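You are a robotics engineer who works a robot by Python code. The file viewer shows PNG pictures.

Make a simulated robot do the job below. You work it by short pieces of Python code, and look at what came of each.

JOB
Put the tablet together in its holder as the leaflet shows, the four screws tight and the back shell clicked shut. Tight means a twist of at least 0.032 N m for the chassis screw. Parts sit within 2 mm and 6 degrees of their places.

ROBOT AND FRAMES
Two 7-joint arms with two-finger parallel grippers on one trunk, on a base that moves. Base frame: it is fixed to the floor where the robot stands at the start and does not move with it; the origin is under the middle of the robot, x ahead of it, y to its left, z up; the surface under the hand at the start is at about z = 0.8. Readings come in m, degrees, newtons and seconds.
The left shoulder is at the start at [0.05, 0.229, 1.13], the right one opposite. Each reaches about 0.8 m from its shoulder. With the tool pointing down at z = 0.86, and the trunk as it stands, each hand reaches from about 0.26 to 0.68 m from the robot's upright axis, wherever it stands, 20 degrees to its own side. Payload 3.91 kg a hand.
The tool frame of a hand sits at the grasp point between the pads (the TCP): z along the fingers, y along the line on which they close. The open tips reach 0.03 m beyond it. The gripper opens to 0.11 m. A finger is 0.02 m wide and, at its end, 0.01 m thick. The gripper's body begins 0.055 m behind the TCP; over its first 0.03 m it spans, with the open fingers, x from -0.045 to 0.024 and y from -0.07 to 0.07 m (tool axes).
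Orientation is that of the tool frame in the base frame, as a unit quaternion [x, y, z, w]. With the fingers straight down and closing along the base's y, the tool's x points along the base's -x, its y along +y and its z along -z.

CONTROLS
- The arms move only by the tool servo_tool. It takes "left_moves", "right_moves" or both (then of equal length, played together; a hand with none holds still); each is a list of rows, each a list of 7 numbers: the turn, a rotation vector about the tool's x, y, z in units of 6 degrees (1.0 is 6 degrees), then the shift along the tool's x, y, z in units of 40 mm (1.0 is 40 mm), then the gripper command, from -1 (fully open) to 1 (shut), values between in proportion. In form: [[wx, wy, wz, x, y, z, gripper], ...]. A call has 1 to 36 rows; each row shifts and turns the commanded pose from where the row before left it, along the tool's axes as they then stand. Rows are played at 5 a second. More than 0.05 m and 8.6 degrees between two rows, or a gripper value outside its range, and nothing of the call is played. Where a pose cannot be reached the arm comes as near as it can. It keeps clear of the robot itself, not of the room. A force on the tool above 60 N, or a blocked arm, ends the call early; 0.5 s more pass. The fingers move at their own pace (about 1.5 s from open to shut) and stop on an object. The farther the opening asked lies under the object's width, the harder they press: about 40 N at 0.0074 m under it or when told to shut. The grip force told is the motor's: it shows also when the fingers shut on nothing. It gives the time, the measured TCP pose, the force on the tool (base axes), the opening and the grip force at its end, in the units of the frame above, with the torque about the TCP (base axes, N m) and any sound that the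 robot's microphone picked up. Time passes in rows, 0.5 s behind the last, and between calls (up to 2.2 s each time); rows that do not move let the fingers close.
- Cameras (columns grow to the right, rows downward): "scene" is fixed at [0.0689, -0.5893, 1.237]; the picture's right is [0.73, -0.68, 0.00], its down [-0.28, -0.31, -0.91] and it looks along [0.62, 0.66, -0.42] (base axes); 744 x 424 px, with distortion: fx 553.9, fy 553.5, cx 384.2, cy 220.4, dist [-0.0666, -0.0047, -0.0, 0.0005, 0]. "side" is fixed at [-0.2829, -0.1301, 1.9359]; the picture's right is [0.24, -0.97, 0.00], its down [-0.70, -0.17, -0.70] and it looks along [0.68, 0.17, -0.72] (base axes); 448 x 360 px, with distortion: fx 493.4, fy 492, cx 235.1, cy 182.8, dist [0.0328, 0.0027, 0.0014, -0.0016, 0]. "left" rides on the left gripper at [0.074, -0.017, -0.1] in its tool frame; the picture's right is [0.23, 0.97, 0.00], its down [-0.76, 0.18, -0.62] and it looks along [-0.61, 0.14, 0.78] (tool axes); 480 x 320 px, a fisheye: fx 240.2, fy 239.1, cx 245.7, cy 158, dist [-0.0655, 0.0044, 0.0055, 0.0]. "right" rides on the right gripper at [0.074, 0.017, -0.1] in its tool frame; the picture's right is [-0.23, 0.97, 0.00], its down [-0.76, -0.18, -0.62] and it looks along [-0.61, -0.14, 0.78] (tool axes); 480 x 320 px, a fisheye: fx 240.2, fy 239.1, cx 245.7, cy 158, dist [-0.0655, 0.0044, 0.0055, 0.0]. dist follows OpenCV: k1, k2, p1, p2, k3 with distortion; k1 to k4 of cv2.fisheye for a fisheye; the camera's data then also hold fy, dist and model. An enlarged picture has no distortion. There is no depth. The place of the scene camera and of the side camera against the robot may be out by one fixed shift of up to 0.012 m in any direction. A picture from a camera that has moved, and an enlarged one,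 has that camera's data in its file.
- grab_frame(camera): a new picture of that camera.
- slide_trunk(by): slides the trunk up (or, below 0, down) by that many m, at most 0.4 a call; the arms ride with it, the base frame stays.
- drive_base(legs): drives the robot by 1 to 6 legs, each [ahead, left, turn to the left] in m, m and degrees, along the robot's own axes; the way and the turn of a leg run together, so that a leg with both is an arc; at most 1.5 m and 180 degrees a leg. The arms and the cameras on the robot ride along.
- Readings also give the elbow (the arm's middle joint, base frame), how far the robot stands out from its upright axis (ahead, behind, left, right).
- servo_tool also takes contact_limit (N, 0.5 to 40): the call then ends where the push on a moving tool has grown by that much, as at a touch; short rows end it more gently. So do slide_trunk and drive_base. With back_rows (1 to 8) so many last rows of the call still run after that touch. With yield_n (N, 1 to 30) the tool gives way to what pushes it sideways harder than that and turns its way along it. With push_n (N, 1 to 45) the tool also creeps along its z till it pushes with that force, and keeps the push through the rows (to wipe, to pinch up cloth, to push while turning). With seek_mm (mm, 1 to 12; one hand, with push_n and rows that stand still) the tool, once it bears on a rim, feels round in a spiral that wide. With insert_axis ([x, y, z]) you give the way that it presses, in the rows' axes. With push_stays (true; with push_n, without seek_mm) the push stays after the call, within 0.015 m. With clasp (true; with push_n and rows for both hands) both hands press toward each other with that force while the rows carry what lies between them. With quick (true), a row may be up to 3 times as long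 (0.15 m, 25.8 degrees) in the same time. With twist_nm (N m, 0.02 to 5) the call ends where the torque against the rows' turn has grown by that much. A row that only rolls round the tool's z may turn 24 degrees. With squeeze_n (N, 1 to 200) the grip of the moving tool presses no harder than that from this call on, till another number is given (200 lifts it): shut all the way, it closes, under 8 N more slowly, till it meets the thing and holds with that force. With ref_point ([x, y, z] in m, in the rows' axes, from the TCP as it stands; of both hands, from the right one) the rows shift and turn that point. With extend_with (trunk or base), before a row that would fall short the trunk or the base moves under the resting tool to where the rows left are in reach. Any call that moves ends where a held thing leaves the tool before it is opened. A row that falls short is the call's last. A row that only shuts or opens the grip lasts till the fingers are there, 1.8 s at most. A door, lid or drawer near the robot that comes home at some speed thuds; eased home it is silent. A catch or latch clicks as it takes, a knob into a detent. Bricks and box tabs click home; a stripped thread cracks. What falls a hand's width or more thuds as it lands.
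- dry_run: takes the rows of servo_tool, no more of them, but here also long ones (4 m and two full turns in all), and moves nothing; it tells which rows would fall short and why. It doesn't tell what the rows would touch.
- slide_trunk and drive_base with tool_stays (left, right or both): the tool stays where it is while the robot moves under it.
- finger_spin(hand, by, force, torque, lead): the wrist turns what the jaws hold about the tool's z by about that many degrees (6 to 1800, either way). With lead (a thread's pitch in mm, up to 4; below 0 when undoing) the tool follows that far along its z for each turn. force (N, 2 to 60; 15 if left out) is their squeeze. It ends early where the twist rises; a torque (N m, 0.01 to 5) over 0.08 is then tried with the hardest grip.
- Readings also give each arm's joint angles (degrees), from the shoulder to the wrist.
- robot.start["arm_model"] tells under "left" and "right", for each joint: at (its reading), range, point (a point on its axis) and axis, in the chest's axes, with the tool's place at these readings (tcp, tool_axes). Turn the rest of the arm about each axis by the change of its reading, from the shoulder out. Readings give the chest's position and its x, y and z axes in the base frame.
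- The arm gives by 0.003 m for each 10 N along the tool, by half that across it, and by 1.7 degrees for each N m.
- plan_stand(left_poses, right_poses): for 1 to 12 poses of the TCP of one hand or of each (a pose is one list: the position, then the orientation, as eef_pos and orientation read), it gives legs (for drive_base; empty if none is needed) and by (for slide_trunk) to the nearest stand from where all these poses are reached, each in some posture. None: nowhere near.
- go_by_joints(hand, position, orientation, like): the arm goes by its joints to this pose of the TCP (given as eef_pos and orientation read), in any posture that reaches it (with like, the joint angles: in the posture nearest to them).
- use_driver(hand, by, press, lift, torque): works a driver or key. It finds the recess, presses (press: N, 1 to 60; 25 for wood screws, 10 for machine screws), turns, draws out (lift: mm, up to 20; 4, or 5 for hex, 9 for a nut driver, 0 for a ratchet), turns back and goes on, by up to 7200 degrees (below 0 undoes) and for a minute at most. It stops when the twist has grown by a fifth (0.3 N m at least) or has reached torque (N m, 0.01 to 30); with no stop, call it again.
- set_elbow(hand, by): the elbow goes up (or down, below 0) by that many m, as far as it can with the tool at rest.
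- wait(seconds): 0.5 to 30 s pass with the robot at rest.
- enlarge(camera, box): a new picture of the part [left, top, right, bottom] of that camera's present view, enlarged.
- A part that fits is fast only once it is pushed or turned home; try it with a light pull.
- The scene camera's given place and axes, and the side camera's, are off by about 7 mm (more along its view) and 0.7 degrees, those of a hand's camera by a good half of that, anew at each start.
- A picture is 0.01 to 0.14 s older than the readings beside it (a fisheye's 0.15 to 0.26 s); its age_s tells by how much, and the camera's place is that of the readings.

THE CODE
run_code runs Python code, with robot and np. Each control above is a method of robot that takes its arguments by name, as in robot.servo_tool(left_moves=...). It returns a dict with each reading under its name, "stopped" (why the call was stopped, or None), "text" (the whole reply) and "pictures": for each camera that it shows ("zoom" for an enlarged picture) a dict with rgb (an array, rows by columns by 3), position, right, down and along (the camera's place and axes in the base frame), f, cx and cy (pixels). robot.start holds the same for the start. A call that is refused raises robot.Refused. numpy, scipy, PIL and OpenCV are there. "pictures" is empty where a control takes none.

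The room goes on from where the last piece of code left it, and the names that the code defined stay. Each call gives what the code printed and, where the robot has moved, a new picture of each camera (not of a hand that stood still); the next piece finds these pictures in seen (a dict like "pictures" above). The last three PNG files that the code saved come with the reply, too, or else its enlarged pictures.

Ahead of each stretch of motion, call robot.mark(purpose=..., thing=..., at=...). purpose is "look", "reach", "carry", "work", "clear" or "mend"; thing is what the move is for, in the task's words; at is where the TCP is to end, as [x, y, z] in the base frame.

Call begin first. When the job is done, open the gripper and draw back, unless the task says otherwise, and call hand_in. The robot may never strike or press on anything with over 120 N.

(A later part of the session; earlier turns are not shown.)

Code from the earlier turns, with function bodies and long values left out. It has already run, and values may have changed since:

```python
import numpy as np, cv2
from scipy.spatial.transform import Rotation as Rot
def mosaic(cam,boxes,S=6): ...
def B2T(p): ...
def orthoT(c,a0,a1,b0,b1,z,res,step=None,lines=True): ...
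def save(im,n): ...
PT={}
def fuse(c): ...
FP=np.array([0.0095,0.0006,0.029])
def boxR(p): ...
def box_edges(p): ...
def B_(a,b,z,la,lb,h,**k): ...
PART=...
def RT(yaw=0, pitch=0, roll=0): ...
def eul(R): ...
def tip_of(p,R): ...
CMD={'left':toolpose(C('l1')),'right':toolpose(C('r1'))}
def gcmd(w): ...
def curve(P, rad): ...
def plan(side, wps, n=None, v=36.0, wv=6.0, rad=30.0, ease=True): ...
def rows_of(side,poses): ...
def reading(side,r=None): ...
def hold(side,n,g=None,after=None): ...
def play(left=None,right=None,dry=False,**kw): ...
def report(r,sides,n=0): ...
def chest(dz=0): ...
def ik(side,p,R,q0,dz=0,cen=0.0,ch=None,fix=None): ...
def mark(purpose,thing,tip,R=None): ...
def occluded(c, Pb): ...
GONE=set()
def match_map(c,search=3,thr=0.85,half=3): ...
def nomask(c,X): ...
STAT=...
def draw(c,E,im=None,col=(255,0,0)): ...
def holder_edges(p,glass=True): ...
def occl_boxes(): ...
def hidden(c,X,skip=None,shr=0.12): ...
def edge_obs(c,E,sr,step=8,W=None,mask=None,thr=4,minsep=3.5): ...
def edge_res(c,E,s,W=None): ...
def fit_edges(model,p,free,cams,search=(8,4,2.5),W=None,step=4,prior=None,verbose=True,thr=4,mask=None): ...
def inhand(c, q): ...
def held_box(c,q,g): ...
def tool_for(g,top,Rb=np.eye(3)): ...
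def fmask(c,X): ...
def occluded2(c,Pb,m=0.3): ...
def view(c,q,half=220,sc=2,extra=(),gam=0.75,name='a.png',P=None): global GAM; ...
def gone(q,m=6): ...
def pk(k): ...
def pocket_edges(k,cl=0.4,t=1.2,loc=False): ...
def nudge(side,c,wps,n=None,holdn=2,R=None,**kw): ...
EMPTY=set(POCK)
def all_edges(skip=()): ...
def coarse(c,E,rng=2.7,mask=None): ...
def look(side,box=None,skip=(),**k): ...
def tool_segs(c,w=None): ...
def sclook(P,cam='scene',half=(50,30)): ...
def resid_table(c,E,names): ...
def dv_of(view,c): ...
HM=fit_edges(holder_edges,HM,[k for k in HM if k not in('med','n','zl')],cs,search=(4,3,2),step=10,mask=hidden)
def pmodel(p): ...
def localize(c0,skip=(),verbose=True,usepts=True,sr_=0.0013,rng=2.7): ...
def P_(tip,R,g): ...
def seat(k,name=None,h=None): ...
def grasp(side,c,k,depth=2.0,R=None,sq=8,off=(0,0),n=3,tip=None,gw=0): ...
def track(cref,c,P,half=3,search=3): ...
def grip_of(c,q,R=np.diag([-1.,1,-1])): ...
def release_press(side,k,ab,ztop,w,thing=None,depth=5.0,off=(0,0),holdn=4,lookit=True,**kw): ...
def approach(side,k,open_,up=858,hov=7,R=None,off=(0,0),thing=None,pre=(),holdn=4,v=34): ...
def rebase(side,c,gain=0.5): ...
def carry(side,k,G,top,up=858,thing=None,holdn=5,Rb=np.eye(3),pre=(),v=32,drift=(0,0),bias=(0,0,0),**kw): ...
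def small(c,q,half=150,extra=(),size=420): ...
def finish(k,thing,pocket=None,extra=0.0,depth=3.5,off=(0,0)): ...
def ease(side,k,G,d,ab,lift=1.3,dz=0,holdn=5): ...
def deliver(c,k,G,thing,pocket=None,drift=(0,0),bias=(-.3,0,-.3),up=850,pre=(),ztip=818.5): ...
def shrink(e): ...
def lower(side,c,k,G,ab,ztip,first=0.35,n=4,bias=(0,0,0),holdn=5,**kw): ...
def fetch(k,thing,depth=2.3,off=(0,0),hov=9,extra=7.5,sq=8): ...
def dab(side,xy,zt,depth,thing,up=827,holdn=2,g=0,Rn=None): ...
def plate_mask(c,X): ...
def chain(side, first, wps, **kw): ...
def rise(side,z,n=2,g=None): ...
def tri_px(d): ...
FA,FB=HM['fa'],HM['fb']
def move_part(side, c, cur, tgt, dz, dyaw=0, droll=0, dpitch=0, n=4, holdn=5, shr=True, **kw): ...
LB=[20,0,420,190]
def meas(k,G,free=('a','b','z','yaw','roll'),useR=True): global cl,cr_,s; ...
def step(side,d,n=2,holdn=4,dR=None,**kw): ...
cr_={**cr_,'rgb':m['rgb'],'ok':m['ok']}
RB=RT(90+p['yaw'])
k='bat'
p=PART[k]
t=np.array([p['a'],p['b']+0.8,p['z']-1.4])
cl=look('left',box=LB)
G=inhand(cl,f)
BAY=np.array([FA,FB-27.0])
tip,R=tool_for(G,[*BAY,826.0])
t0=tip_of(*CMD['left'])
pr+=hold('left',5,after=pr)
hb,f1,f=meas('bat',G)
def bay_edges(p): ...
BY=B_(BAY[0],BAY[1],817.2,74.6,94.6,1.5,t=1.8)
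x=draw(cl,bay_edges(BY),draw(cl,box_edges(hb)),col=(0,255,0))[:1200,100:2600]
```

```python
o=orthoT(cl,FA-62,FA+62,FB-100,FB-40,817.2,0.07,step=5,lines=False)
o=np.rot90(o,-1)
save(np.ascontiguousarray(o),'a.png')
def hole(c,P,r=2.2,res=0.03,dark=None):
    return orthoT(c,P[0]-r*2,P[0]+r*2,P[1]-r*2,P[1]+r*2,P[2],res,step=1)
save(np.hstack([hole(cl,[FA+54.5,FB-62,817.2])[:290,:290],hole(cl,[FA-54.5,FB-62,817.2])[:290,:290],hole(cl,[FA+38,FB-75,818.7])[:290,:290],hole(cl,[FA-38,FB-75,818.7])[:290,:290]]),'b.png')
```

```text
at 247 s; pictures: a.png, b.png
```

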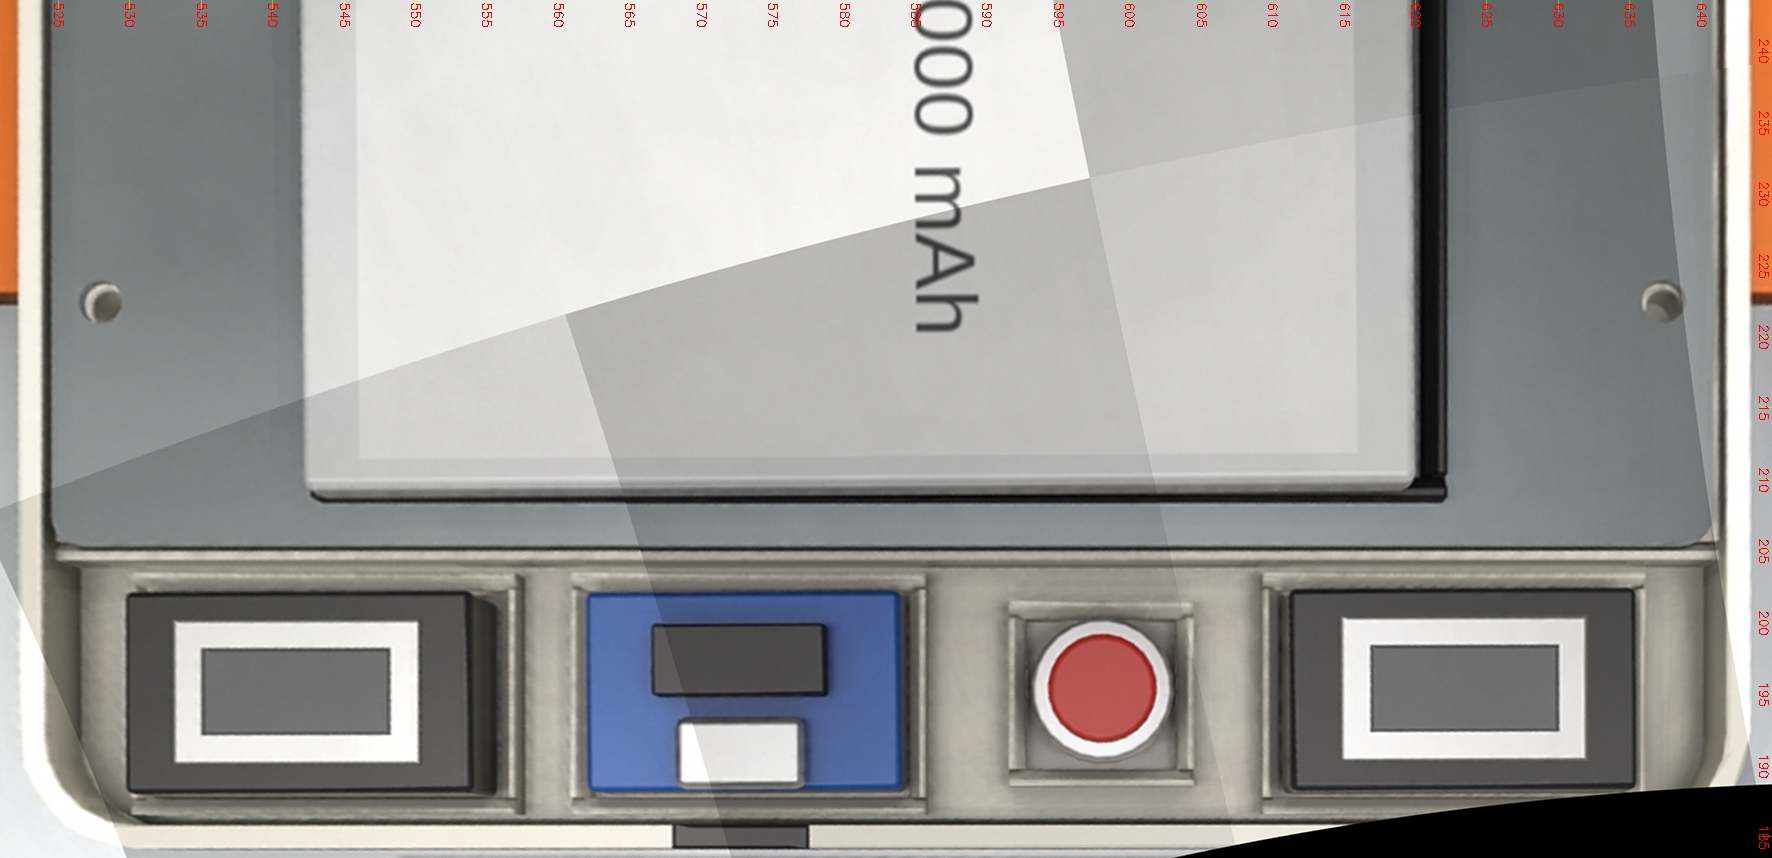

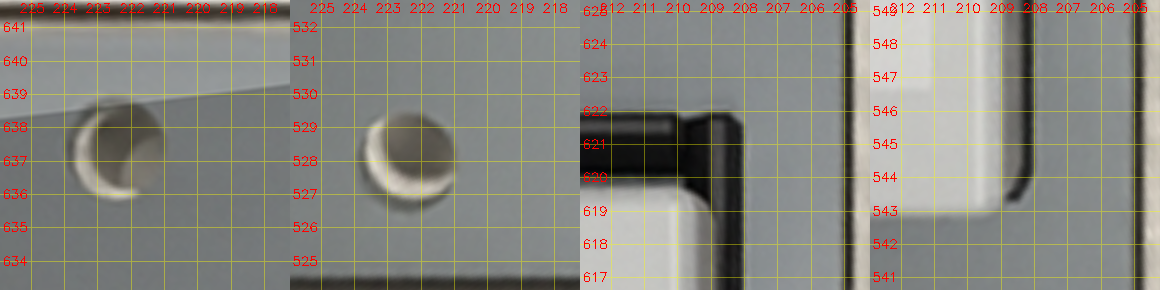

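```python
r=step('left',[0.6,1.55,-0.3],n=2,holdn=4,dR=[-0.45,0,0])
cl=look('left',box=LB); hb=held_box(cl,PART['bat'],G); print({k_:round(hb[k_],2) for k_ in('a','b','z','yaw','pitch','roll')})
o=orthoT(cl,FA-62,FA+62,FB-85,FB-40,817.2,0.07,step=5,lines=False)
o=np.rot90(o,-1)
save(np.ascontiguousarray(o),'a.png')
save(np.hstack([hole(cl,[FA+54.5,FB-62,817.2])[:290,:290],hole(cl,[FA-54.5,FB-62,817.2])[:290,:290],hole(cl,[FA+38,FB-75,818.7])[:290,:290],hole(cl,[FA-38,FB-75,818.7])[:290,:290]]),'b.png')
```

```text
t 248.2 rows 6 stopped: None ["left joints allow a turn about the tool's z of: [160.0, -200.0]"]
  left tip [584.7 257.1 820.9] cmd [583.6 259.  823.3] ypr [90.3 -0.9 -0.1] F [ 0.2 -0.5 -0.5] M [0.02 0.01 0.  ] w 73.4 grip 9.7 q [  77   19  -91   97 -104   87  -11]
  loc: pts 16 med 0.25 edges 167 med 0.21 tip [583.69 257.19 821.53] ypr [90.14 -0.81 -0.17] | read [584.7 258.2 821.3] [90.22 -0.95 -0.12] | cmd [583.57 258.98 823.25]
{'a': np.float64(583.63), 'b': np.float64(256.27), 'z': np.float64(823.97), 'yaw': np.float64(-0.12), 'pitch': np.float64(-0.12), 'roll': np.float64(0.41)}
at 248 s; pictures: scene, side, a.png, b.png
```

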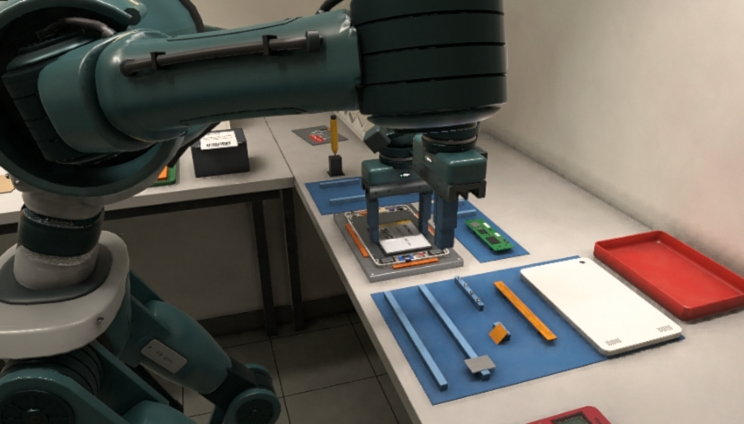

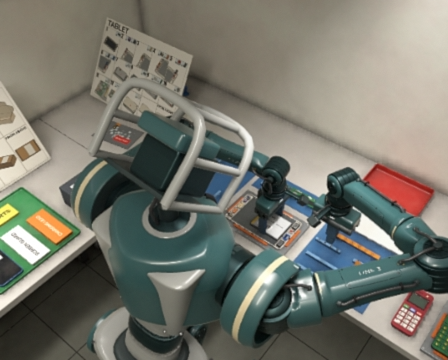

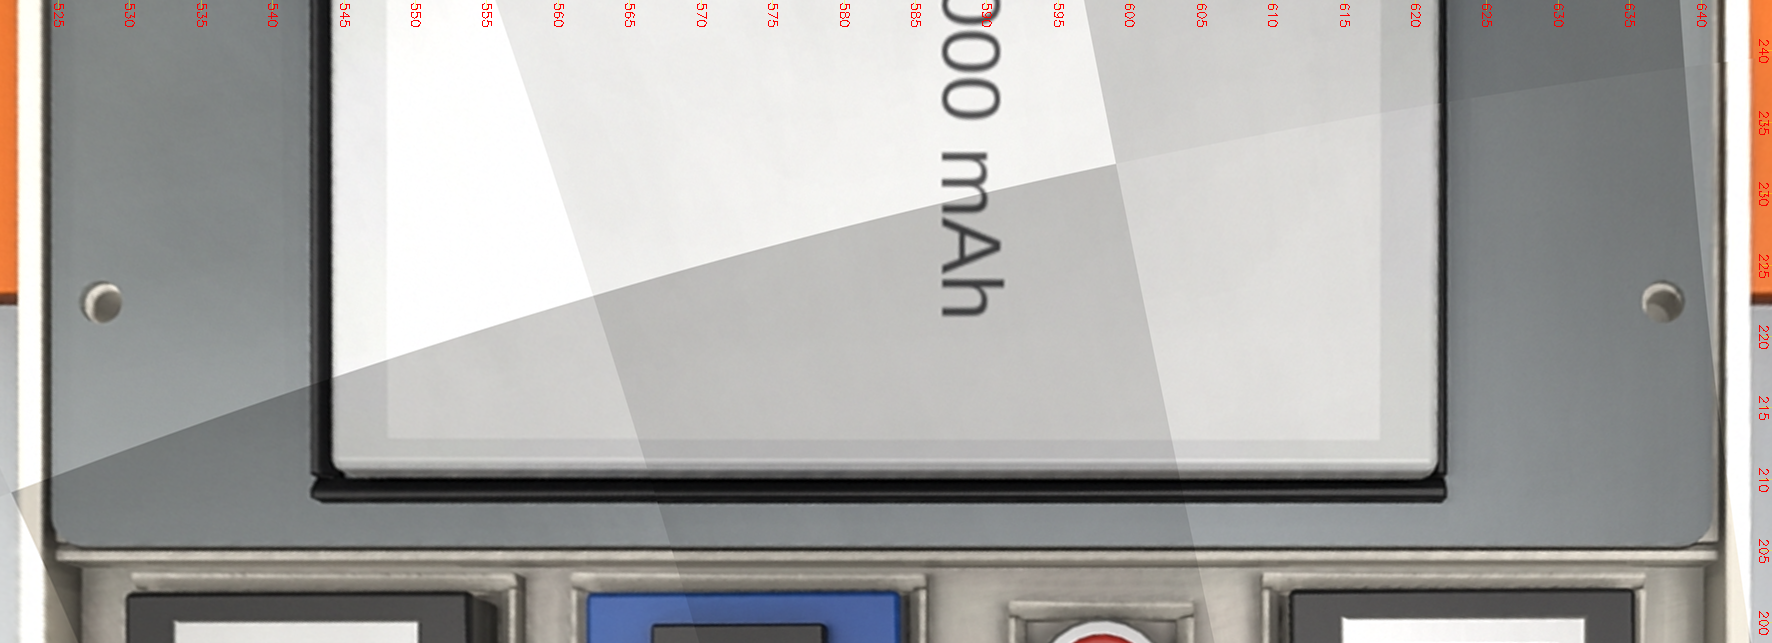

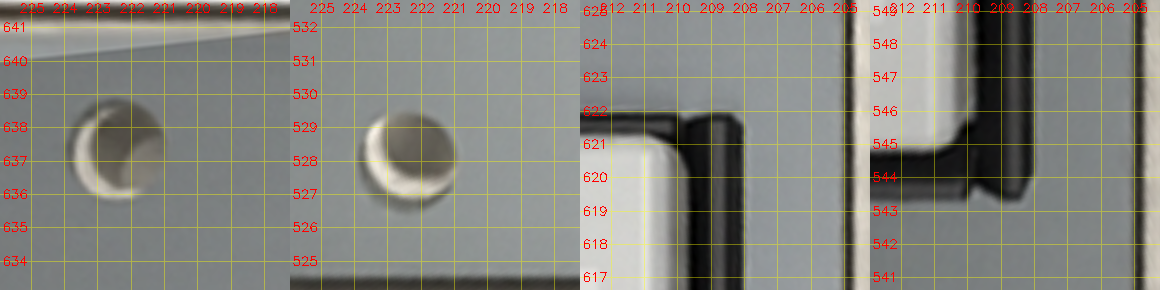

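```python
def batlook():
    global cl,hb
    cl=look('left',box=LB); hb=held_box(cl,PART['bat'],G); print({k_:round(float(hb[k_]),2) for k_ in('a','b','z','yaw','pitch','roll')})
    o=orthoT(cl,FA-62,FA+62,FB-85,FB-40,817.2,0.07,step=5,lines=False)
    save(np.ascontiguousarray(np.rot90(o,-1)),'a.png')
r=step('left',[-0.55,0.65,-0.8],n=2,holdn=4,dR=[0.05,0,-0.15])
batlook()
```

```text
t 249.5 rows 6 stopped: None ["left joints allow a turn about the tool's z of: [160.0, -200.0]"]
  left tip [582.4 259.  819.3] cmd [583.  259.6 822.5] ypr [90.1 -0.4  0. ] F [-0.3  0.4 -0.5] M [-0.02  0.01  0.01] w 73.4 grip 10.2 q [  76   20  -91   97 -104   87  -11]
  loc: pts 17 med 0.26 edges 192 med 0.24 tip [582.73 259.14 820.34] ypr [90.13 -0.3  -0.01] | read [583.3 259.2 819.6] [90.16 -0.4   0.05] | cmd [583.02 259.63 822.45]
{'a': 582.68, 'b': 258.23, 'z': 822.78, 'yaw': -0.13, 'pitch': 0.04, 'roll': -0.1}
at 250 s; pictures: scene, side, a.png
```

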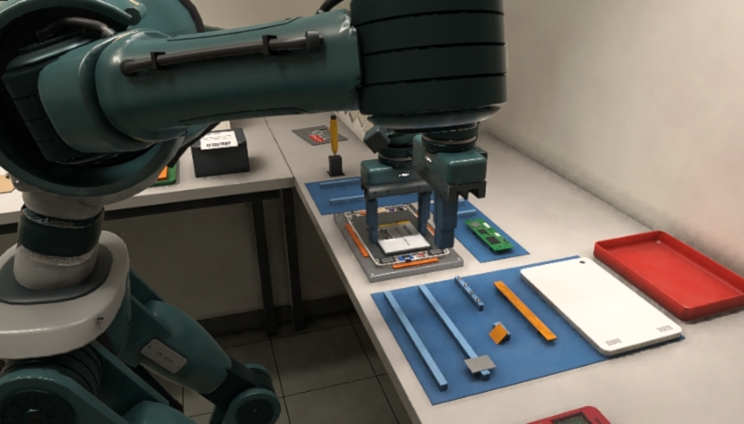

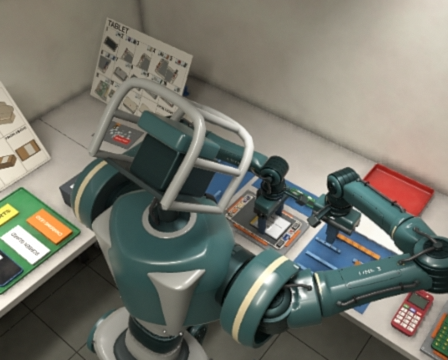

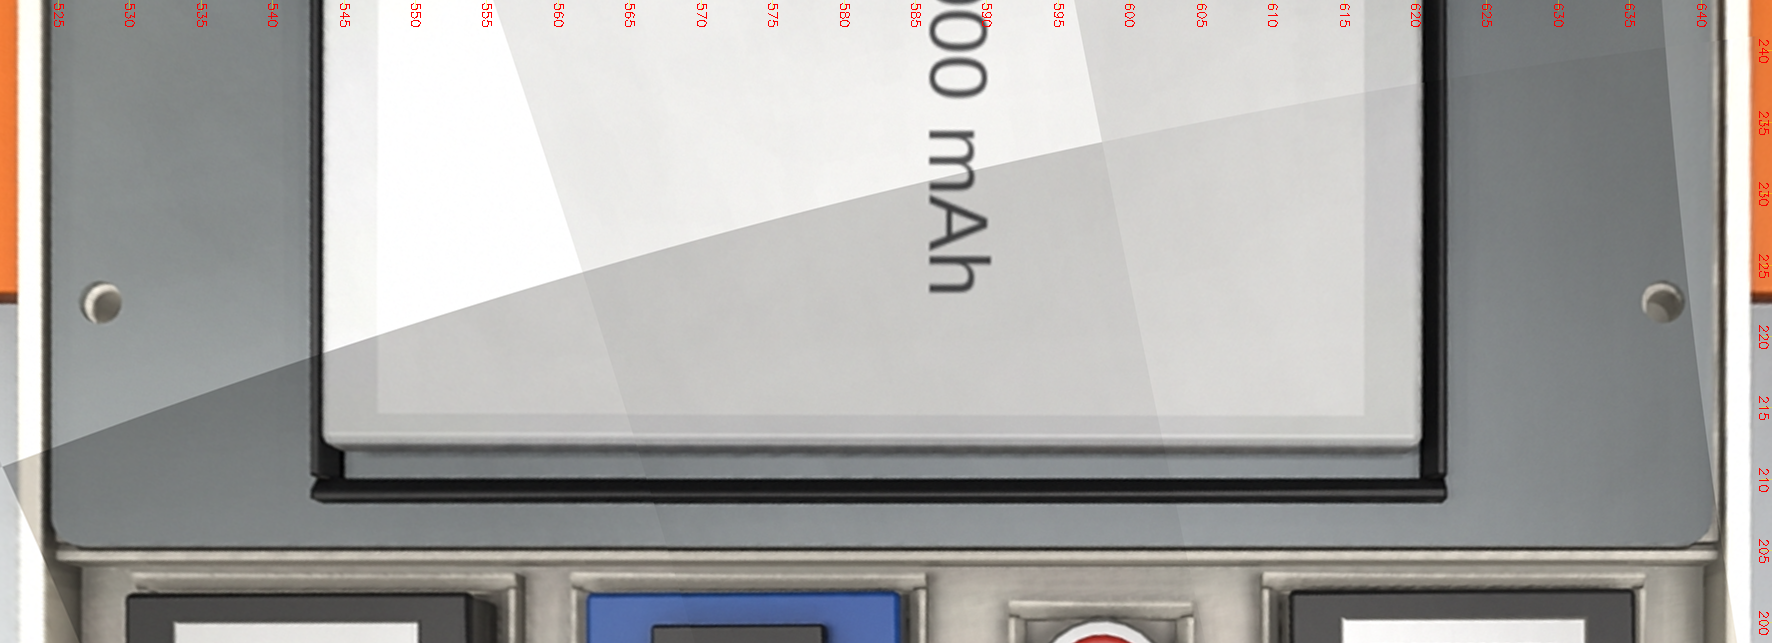

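```python
r=step('left',[0,-0.55,-2.2],n=3,holdn=4)
batlook()
```

```text
t 251.0 rows 7 stopped: None ["left joints allow a turn about the tool's z of: [160.0, -200.0]"]
  left tip [582.7 257.9 819.2] cmd [583.  259.1 820.3] ypr [90.1 -0.4  0. ] F [0.1 1.  4.3] M [0.01 0.04 0.02] w 73.4 grip 10.7 q [  76   19  -91   97 -104   87  -11]
  loc: pts 17 med 0.24 edges 204 med 0.27 tip [582.61 258.35 820.1 ] ypr [90.1  -0.29 -0.04] | read [583.2 258.9 819.5] [90.11 -0.41 -0.03] | cmd [583.02 259.08 820.25]
{'a': 582.55, 'b': 257.45, 'z': 822.55, 'yaw': -0.16, 'pitch': 0.01, 'roll': -0.11}
at 251 s; pictures: scene, side, a.png
```

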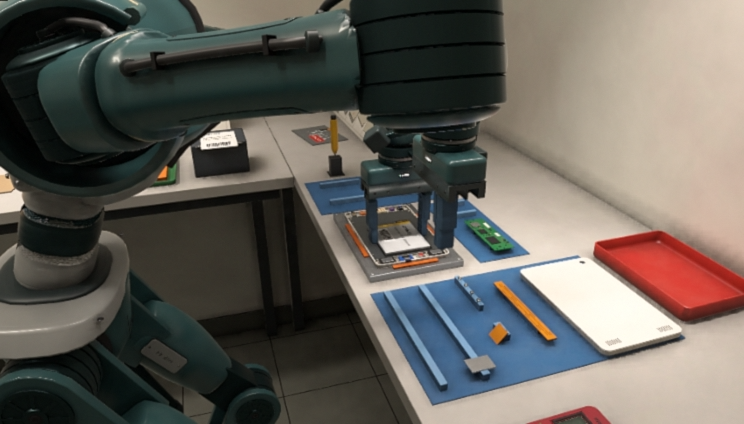

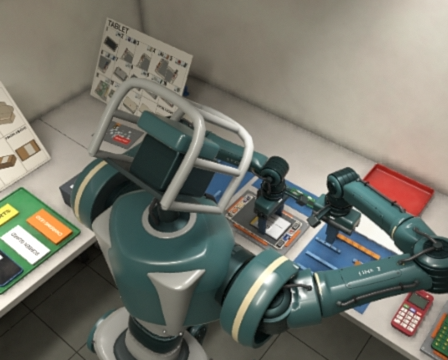

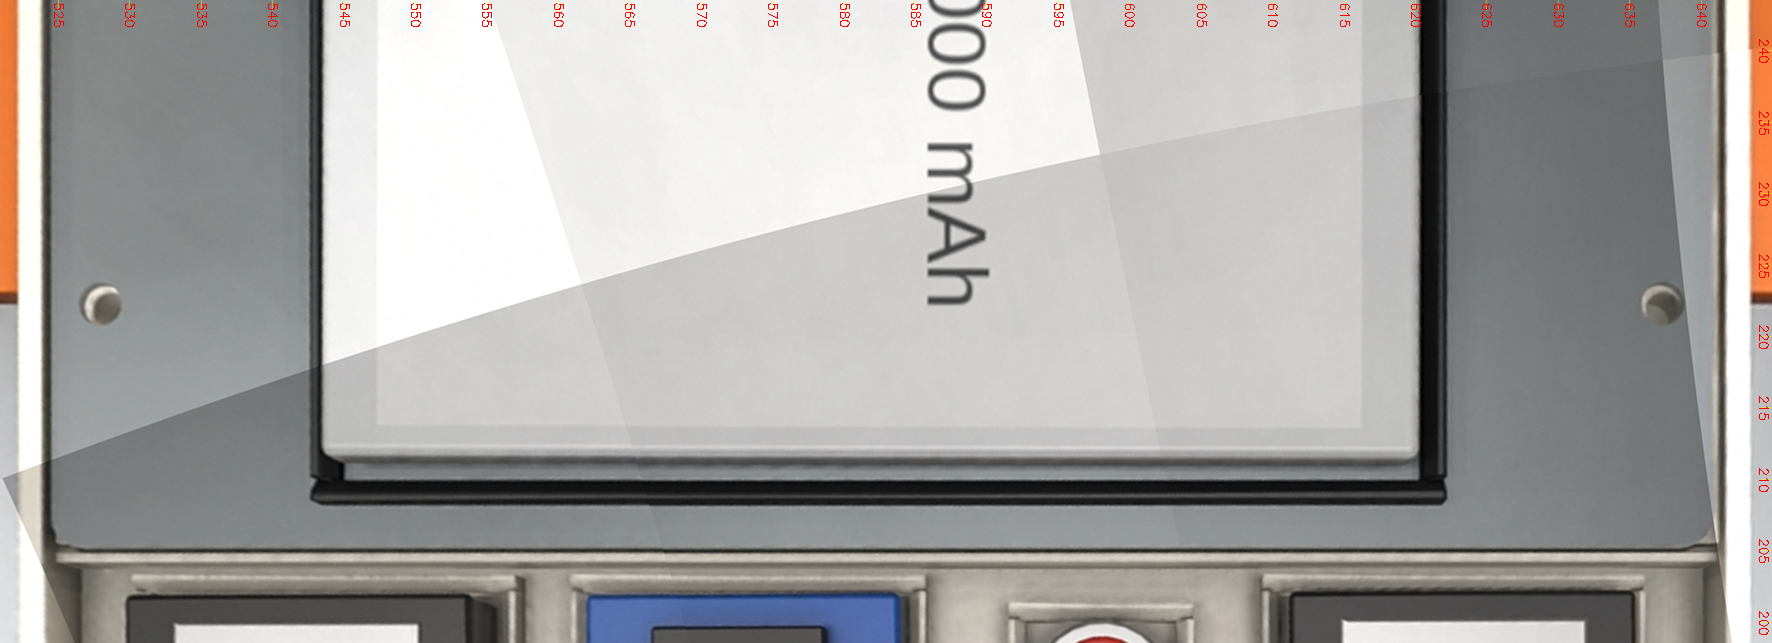

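```python
t0=tip_of(*CMD['left']); R=CMD['left'][1]; x,y=t0[0],t0[1]-1.5
mark('work','battery',[x,y,821.3],R)
pr=[P_(t0+[0,-.4,1.2],R,0),P_(t0+[0,-.4,1.8],R,81),P_(t0+[0,-.4,2.2],R,81),P_([x,y,827],R,81),P_([x,y,829],R,70),P_([x,y,829],R,52),P_([x,y,826],R,46),P_([x,y,823],R,46),P_([x,y,820],R,46)]
pr+=hold('left',4,after=pr)
r=play(left=pr)
cl=look('left',box=LB)
s=sclook([FA,FB,818],half=(68,42))
q={**PART['bat'],'a':582.6,'b':257.2,'z':821.2,'yaw':0,'toponly':1}
f=fit_edges(box_edges,q,['a','b','yaw','z','pitch','roll'],[cl,s],search=(8,5,3),mask=fmask,step=8)
o=orthoT(cl,FA-62,FA+62,FB-85,FB-40,817.2,0.07,step=5,lines=False)
save(np.ascontiguousarray(np.rot90(o,-1)),'a.png')
view(s,None,half=300,sc=2,P=[FA,FB-27,819],name='b.png');
```

```text
t 255.5 rows 13 stopped: None ["left joints allow a turn about the tool's z of: [160.0, -200.0]"]
  left tip [583.4 256.2 820.6] cmd [583.  257.6 820. ] ypr [90.  -0.5 -0.1] F [-0.6  0.4  9.6] M [-0.05  0.1  -0.02] w 46.4 grip 1.4 q [  76   19  -91   97 -104   87  -11]
  loc: pts 17 med 0.36 edges 211 med 0.46 tip [583.15 256.   821.34] ypr [90.1  -0.4  -0.14] | read [583.5 257.2 820.6] [89.95 -0.52 -0.06] | cmd [583.02 257.58 820.  ]
{'a': 582.99, 'b': 257.23, 'yaw': 0.03, 'z': 820.1, 'pitch': -0.08, 'roll': 0.09, 'med': 0.13, 'n': 246}
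at 256 s; pictures: scene, left, side, a.png, b.png
```

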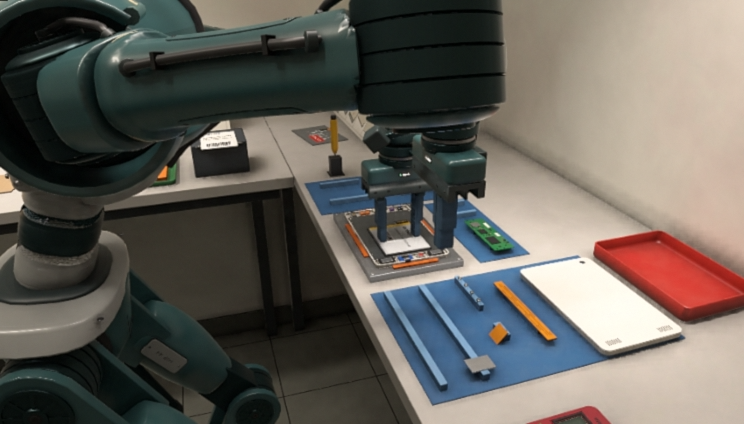

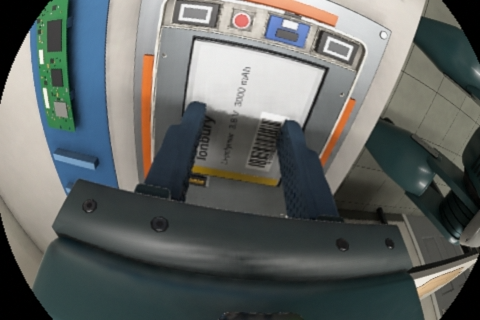

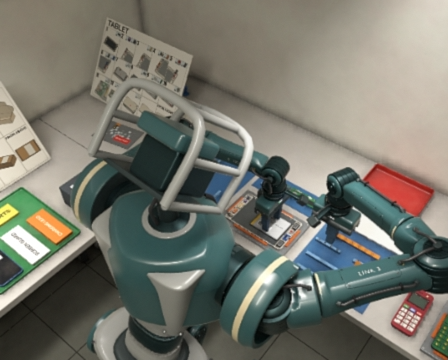

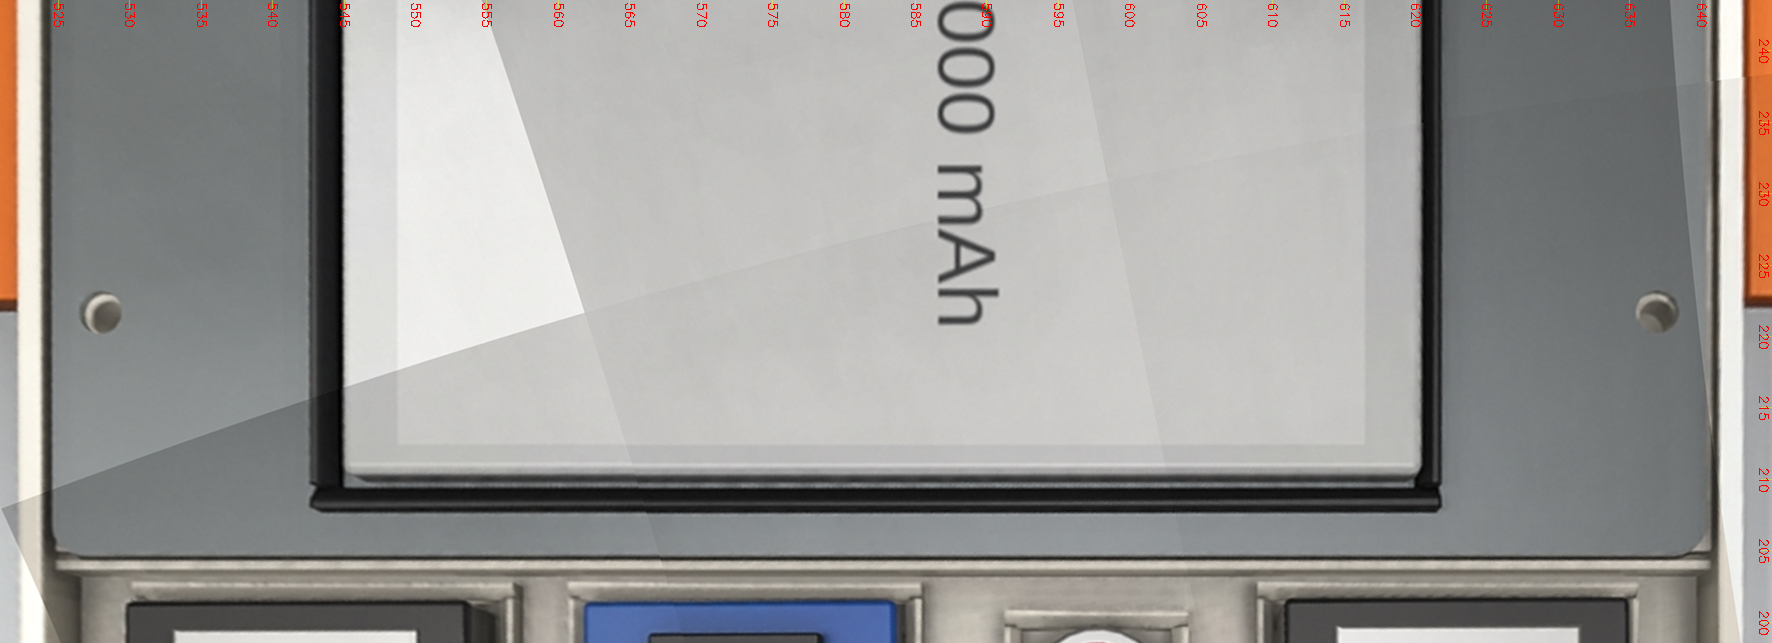

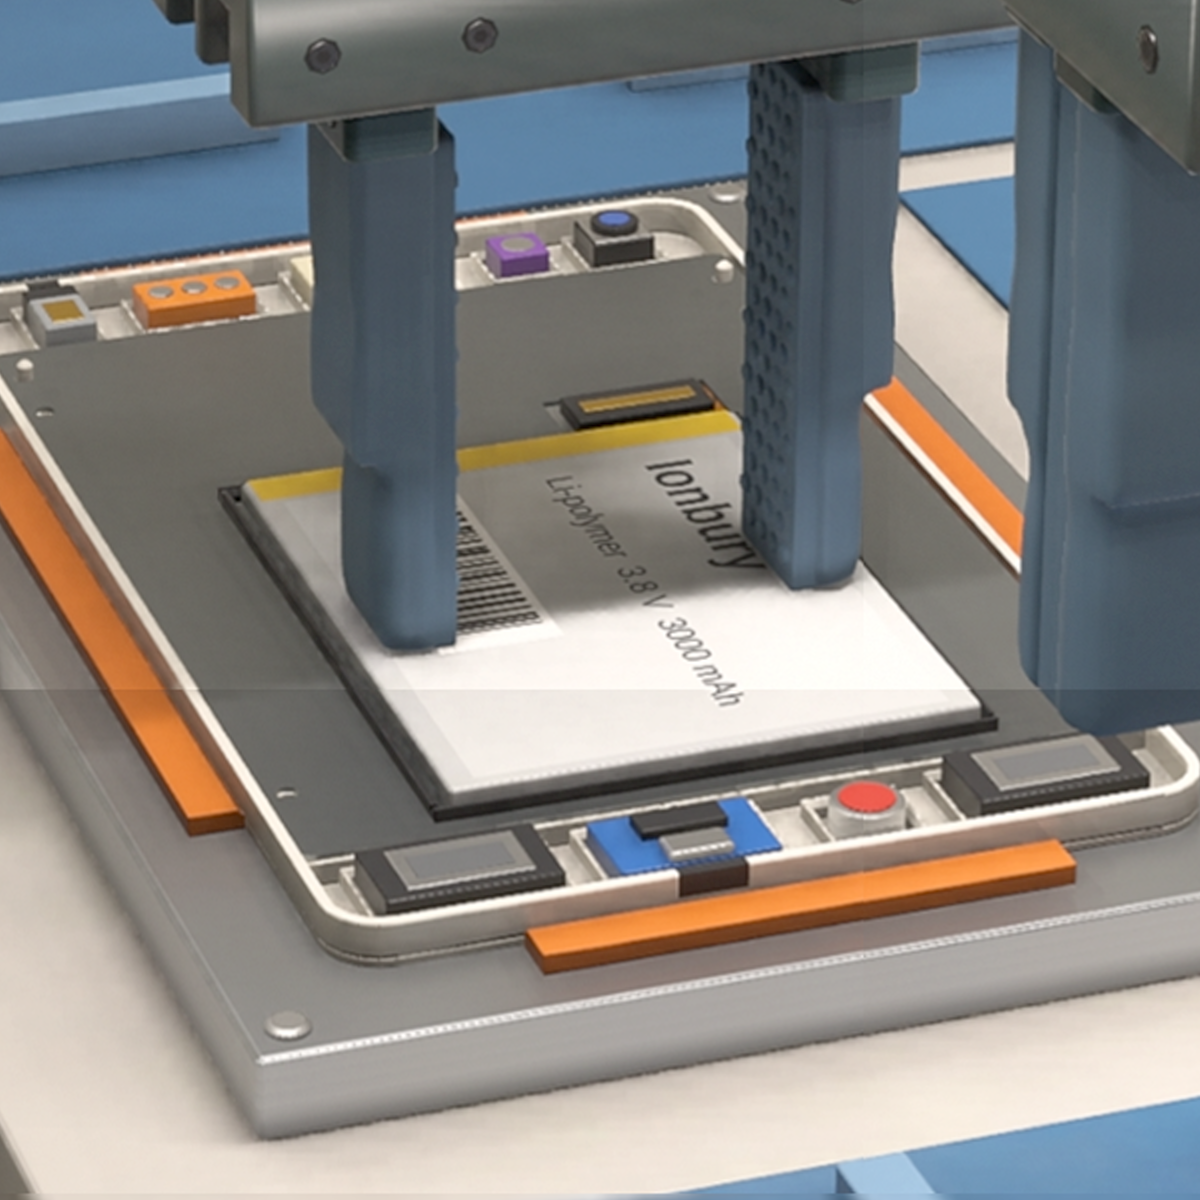

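```python
PART['bat'].update(a=582.95,b=257.0,z=820.6,yaw=0,h=3.4,held=0,noloc=1)
print(EMPTY, FP)
p=PART['board']; ims=[]
sb=sclook([p['a'],p['b'],p['z']],half=(34,24))
for nm,c_ in (('cl',cl),('sb',sb),('cr',cr_)):
    ims.append(orthoT(c_,p['a']-22,p['a']+22,p['b']-62,p['b']+62,p['z'],0.075,step=5,lines=False))
save(np.vstack(ims[:2]),'a.png')
view(sb,None,half=190,sc=3,P=[p['a'],p['b'],p['z']],name='b.png');
```

```text
set() [0.0095 0.0007 0.0298]
at 256 s; pictures: a.png, b.png
```

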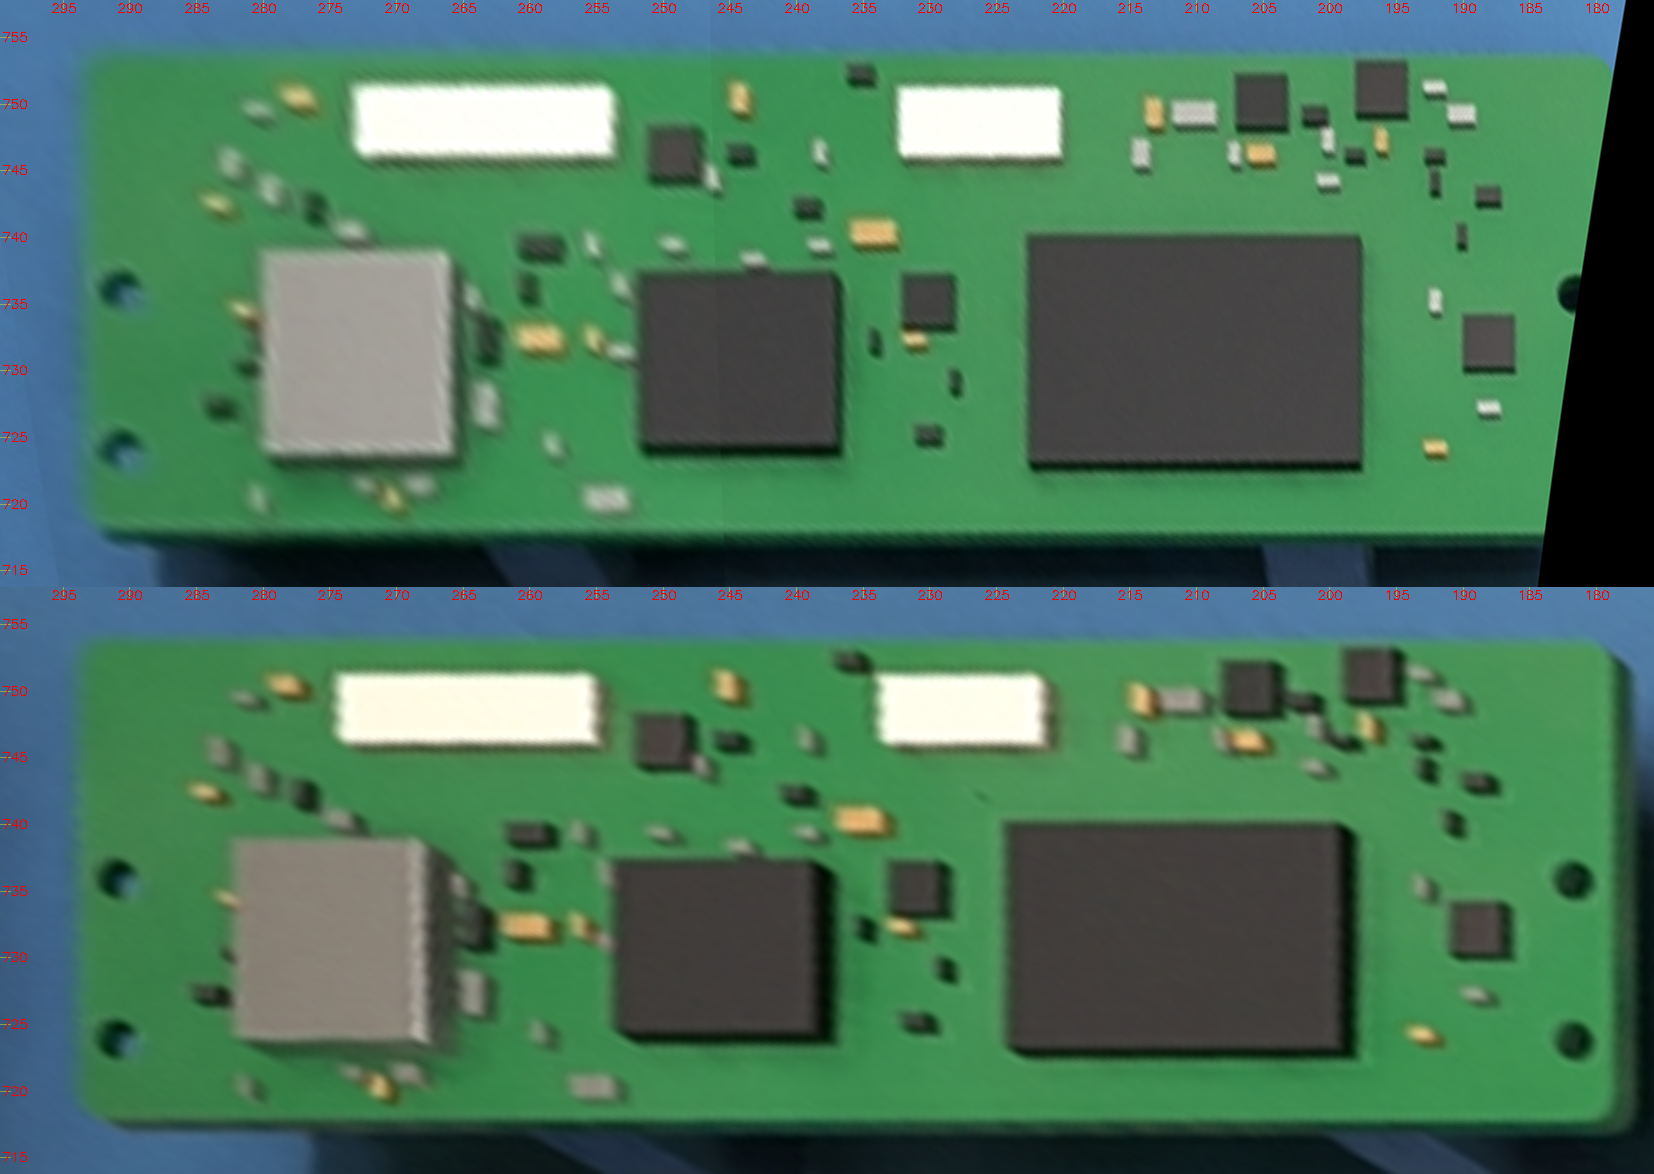

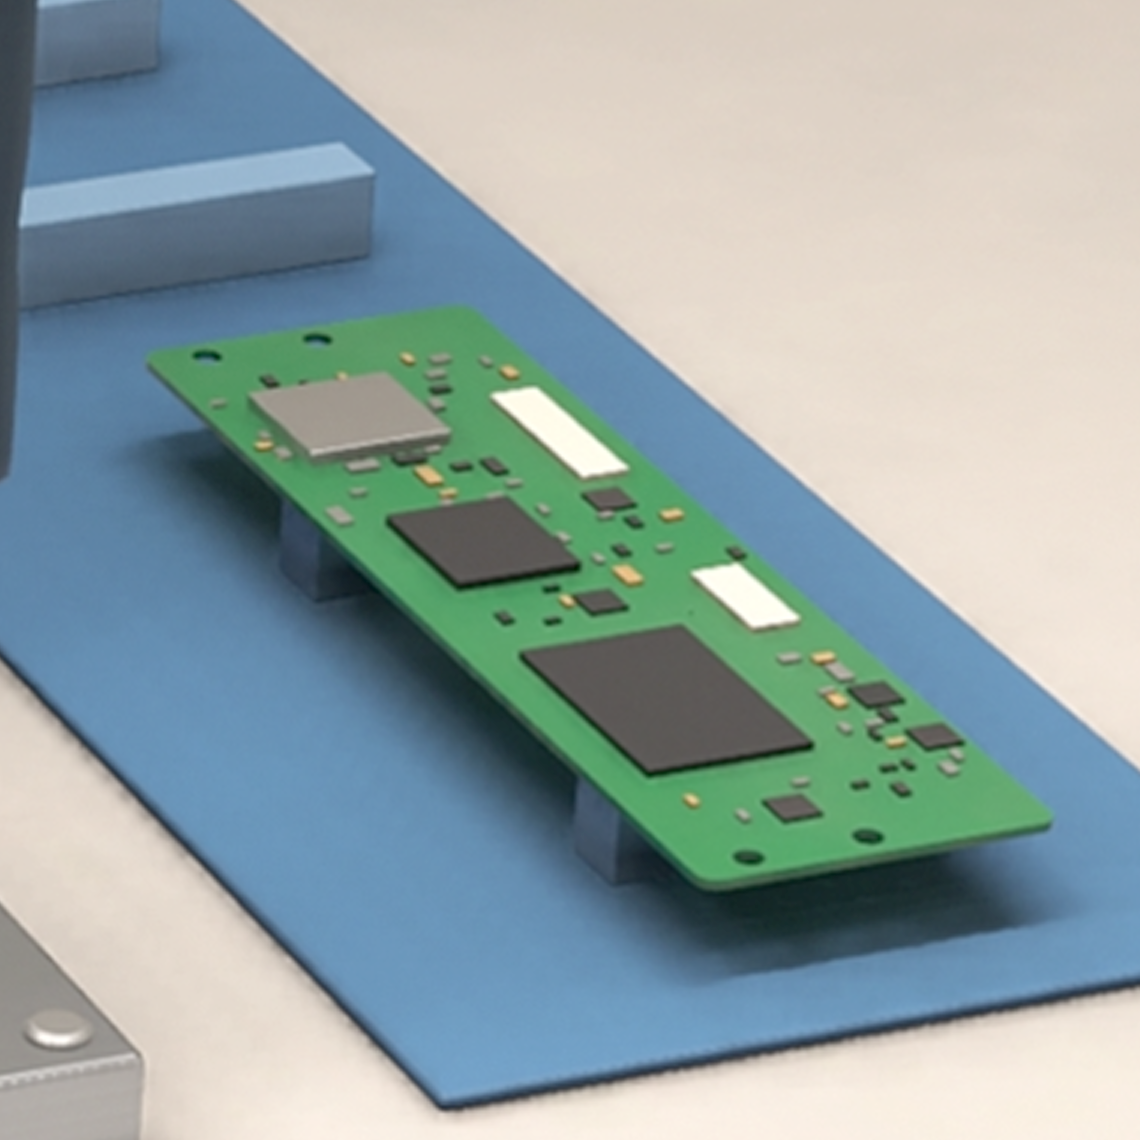

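```python
def rim_edges(p):
    E=holder_edges(p,False); idx=[i for i,e in enumerate(E) if abs(e[0][2]-p['zr'])<1e-6]; E=E[idx].copy()
    for e in E:
        if abs(e[0][0]-e[1][0])<1e-6: e[0][1]=p['fb']-90; e[1][1]=p['fb']+90
        else: e[0][0]=p['fa']-50; e[1][0]=p['fa']+50
    return E
def guide_edges(p):
    E=holder_edges(p,False); return E[[i for i,e in enumerate(E) if abs(e[0][2]-p['zr'])>1e-6]]
def guide_m(p): return guide_edges(p)
for nm,c_ in (('scene',s),('right',cr_)):
    if nm=='right':
        m=fuse(mosaic('right',[[310,0,470,130]])); cr_={**cr_,'rgb':m['rgb'],'ok':m['ok']}; c_=cr_
    print(nm); g=fit_edges(guide_m,HM,['a','b'],[c_],search=(5,3,2.5),mask=fmask,step=6); f=fit_edges(rim_edges,HM,['fa','fb'],[c_],search=(5,3,2.5),mask=fmask,step=6)
_all=all_edges
def all_edges(skip=()):
    E=[guide_edges(HM)]+([] if 'rim' in skip else [rim_edges(HM)])+[box_edges(STAT[k]) for k in('rail1','rail2','rail3')]+list(XE.values())
    E+=[box_edges(q) for k,q in PART.items() if not q.get('held') and not q.get('noloc') and k not in skip and not q.get('round')]
    return np.vstack(E)
XE={}
c2=look('left',box=LB,skip=['rim']); f=fit_edges(rim_edges,HM,['fa','fb'],[c2],search=(8,5,3,2.5),mask=fmask,step=6)
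print(len(PT),len(GONE))
x=draw(c2,np.vstack([guide_edges(HM),rim_edges(f)]))[:1200,100:2600]
save(cv2.resize(x,None,fx=.7,fy=.7,interpolation=cv2.INTER_AREA),'a.png')
```

```text
scene
{'a': 582.79, 'b': 283.47, 'med': 0.23, 'n': 191}
{'fa': 582.55, 'fb': 283.67, 'med': 0.51, 'n': 308}
right
{'a': 582.97, 'b': 284.02, 'med': 0.3, 'n': 215}
{'fa': 582.74, 'fb': 284.09, 'med': 0.66, 'n': 326}
  loc: pts 17 med 0.32 edges 102 med 0.08 tip [583.01 256.21 821.65] ypr [90.   -0.33 -0.08] | read [583.5 257.2 820.6] [89.95 -0.52 -0.06] | cmd [583.02 257.58 820.  ]
{'fa': 582.42, 'fb': 283.77, 'med': 0.35, 'n': 181}
137 78
at 256 s; pictures: a.png
```

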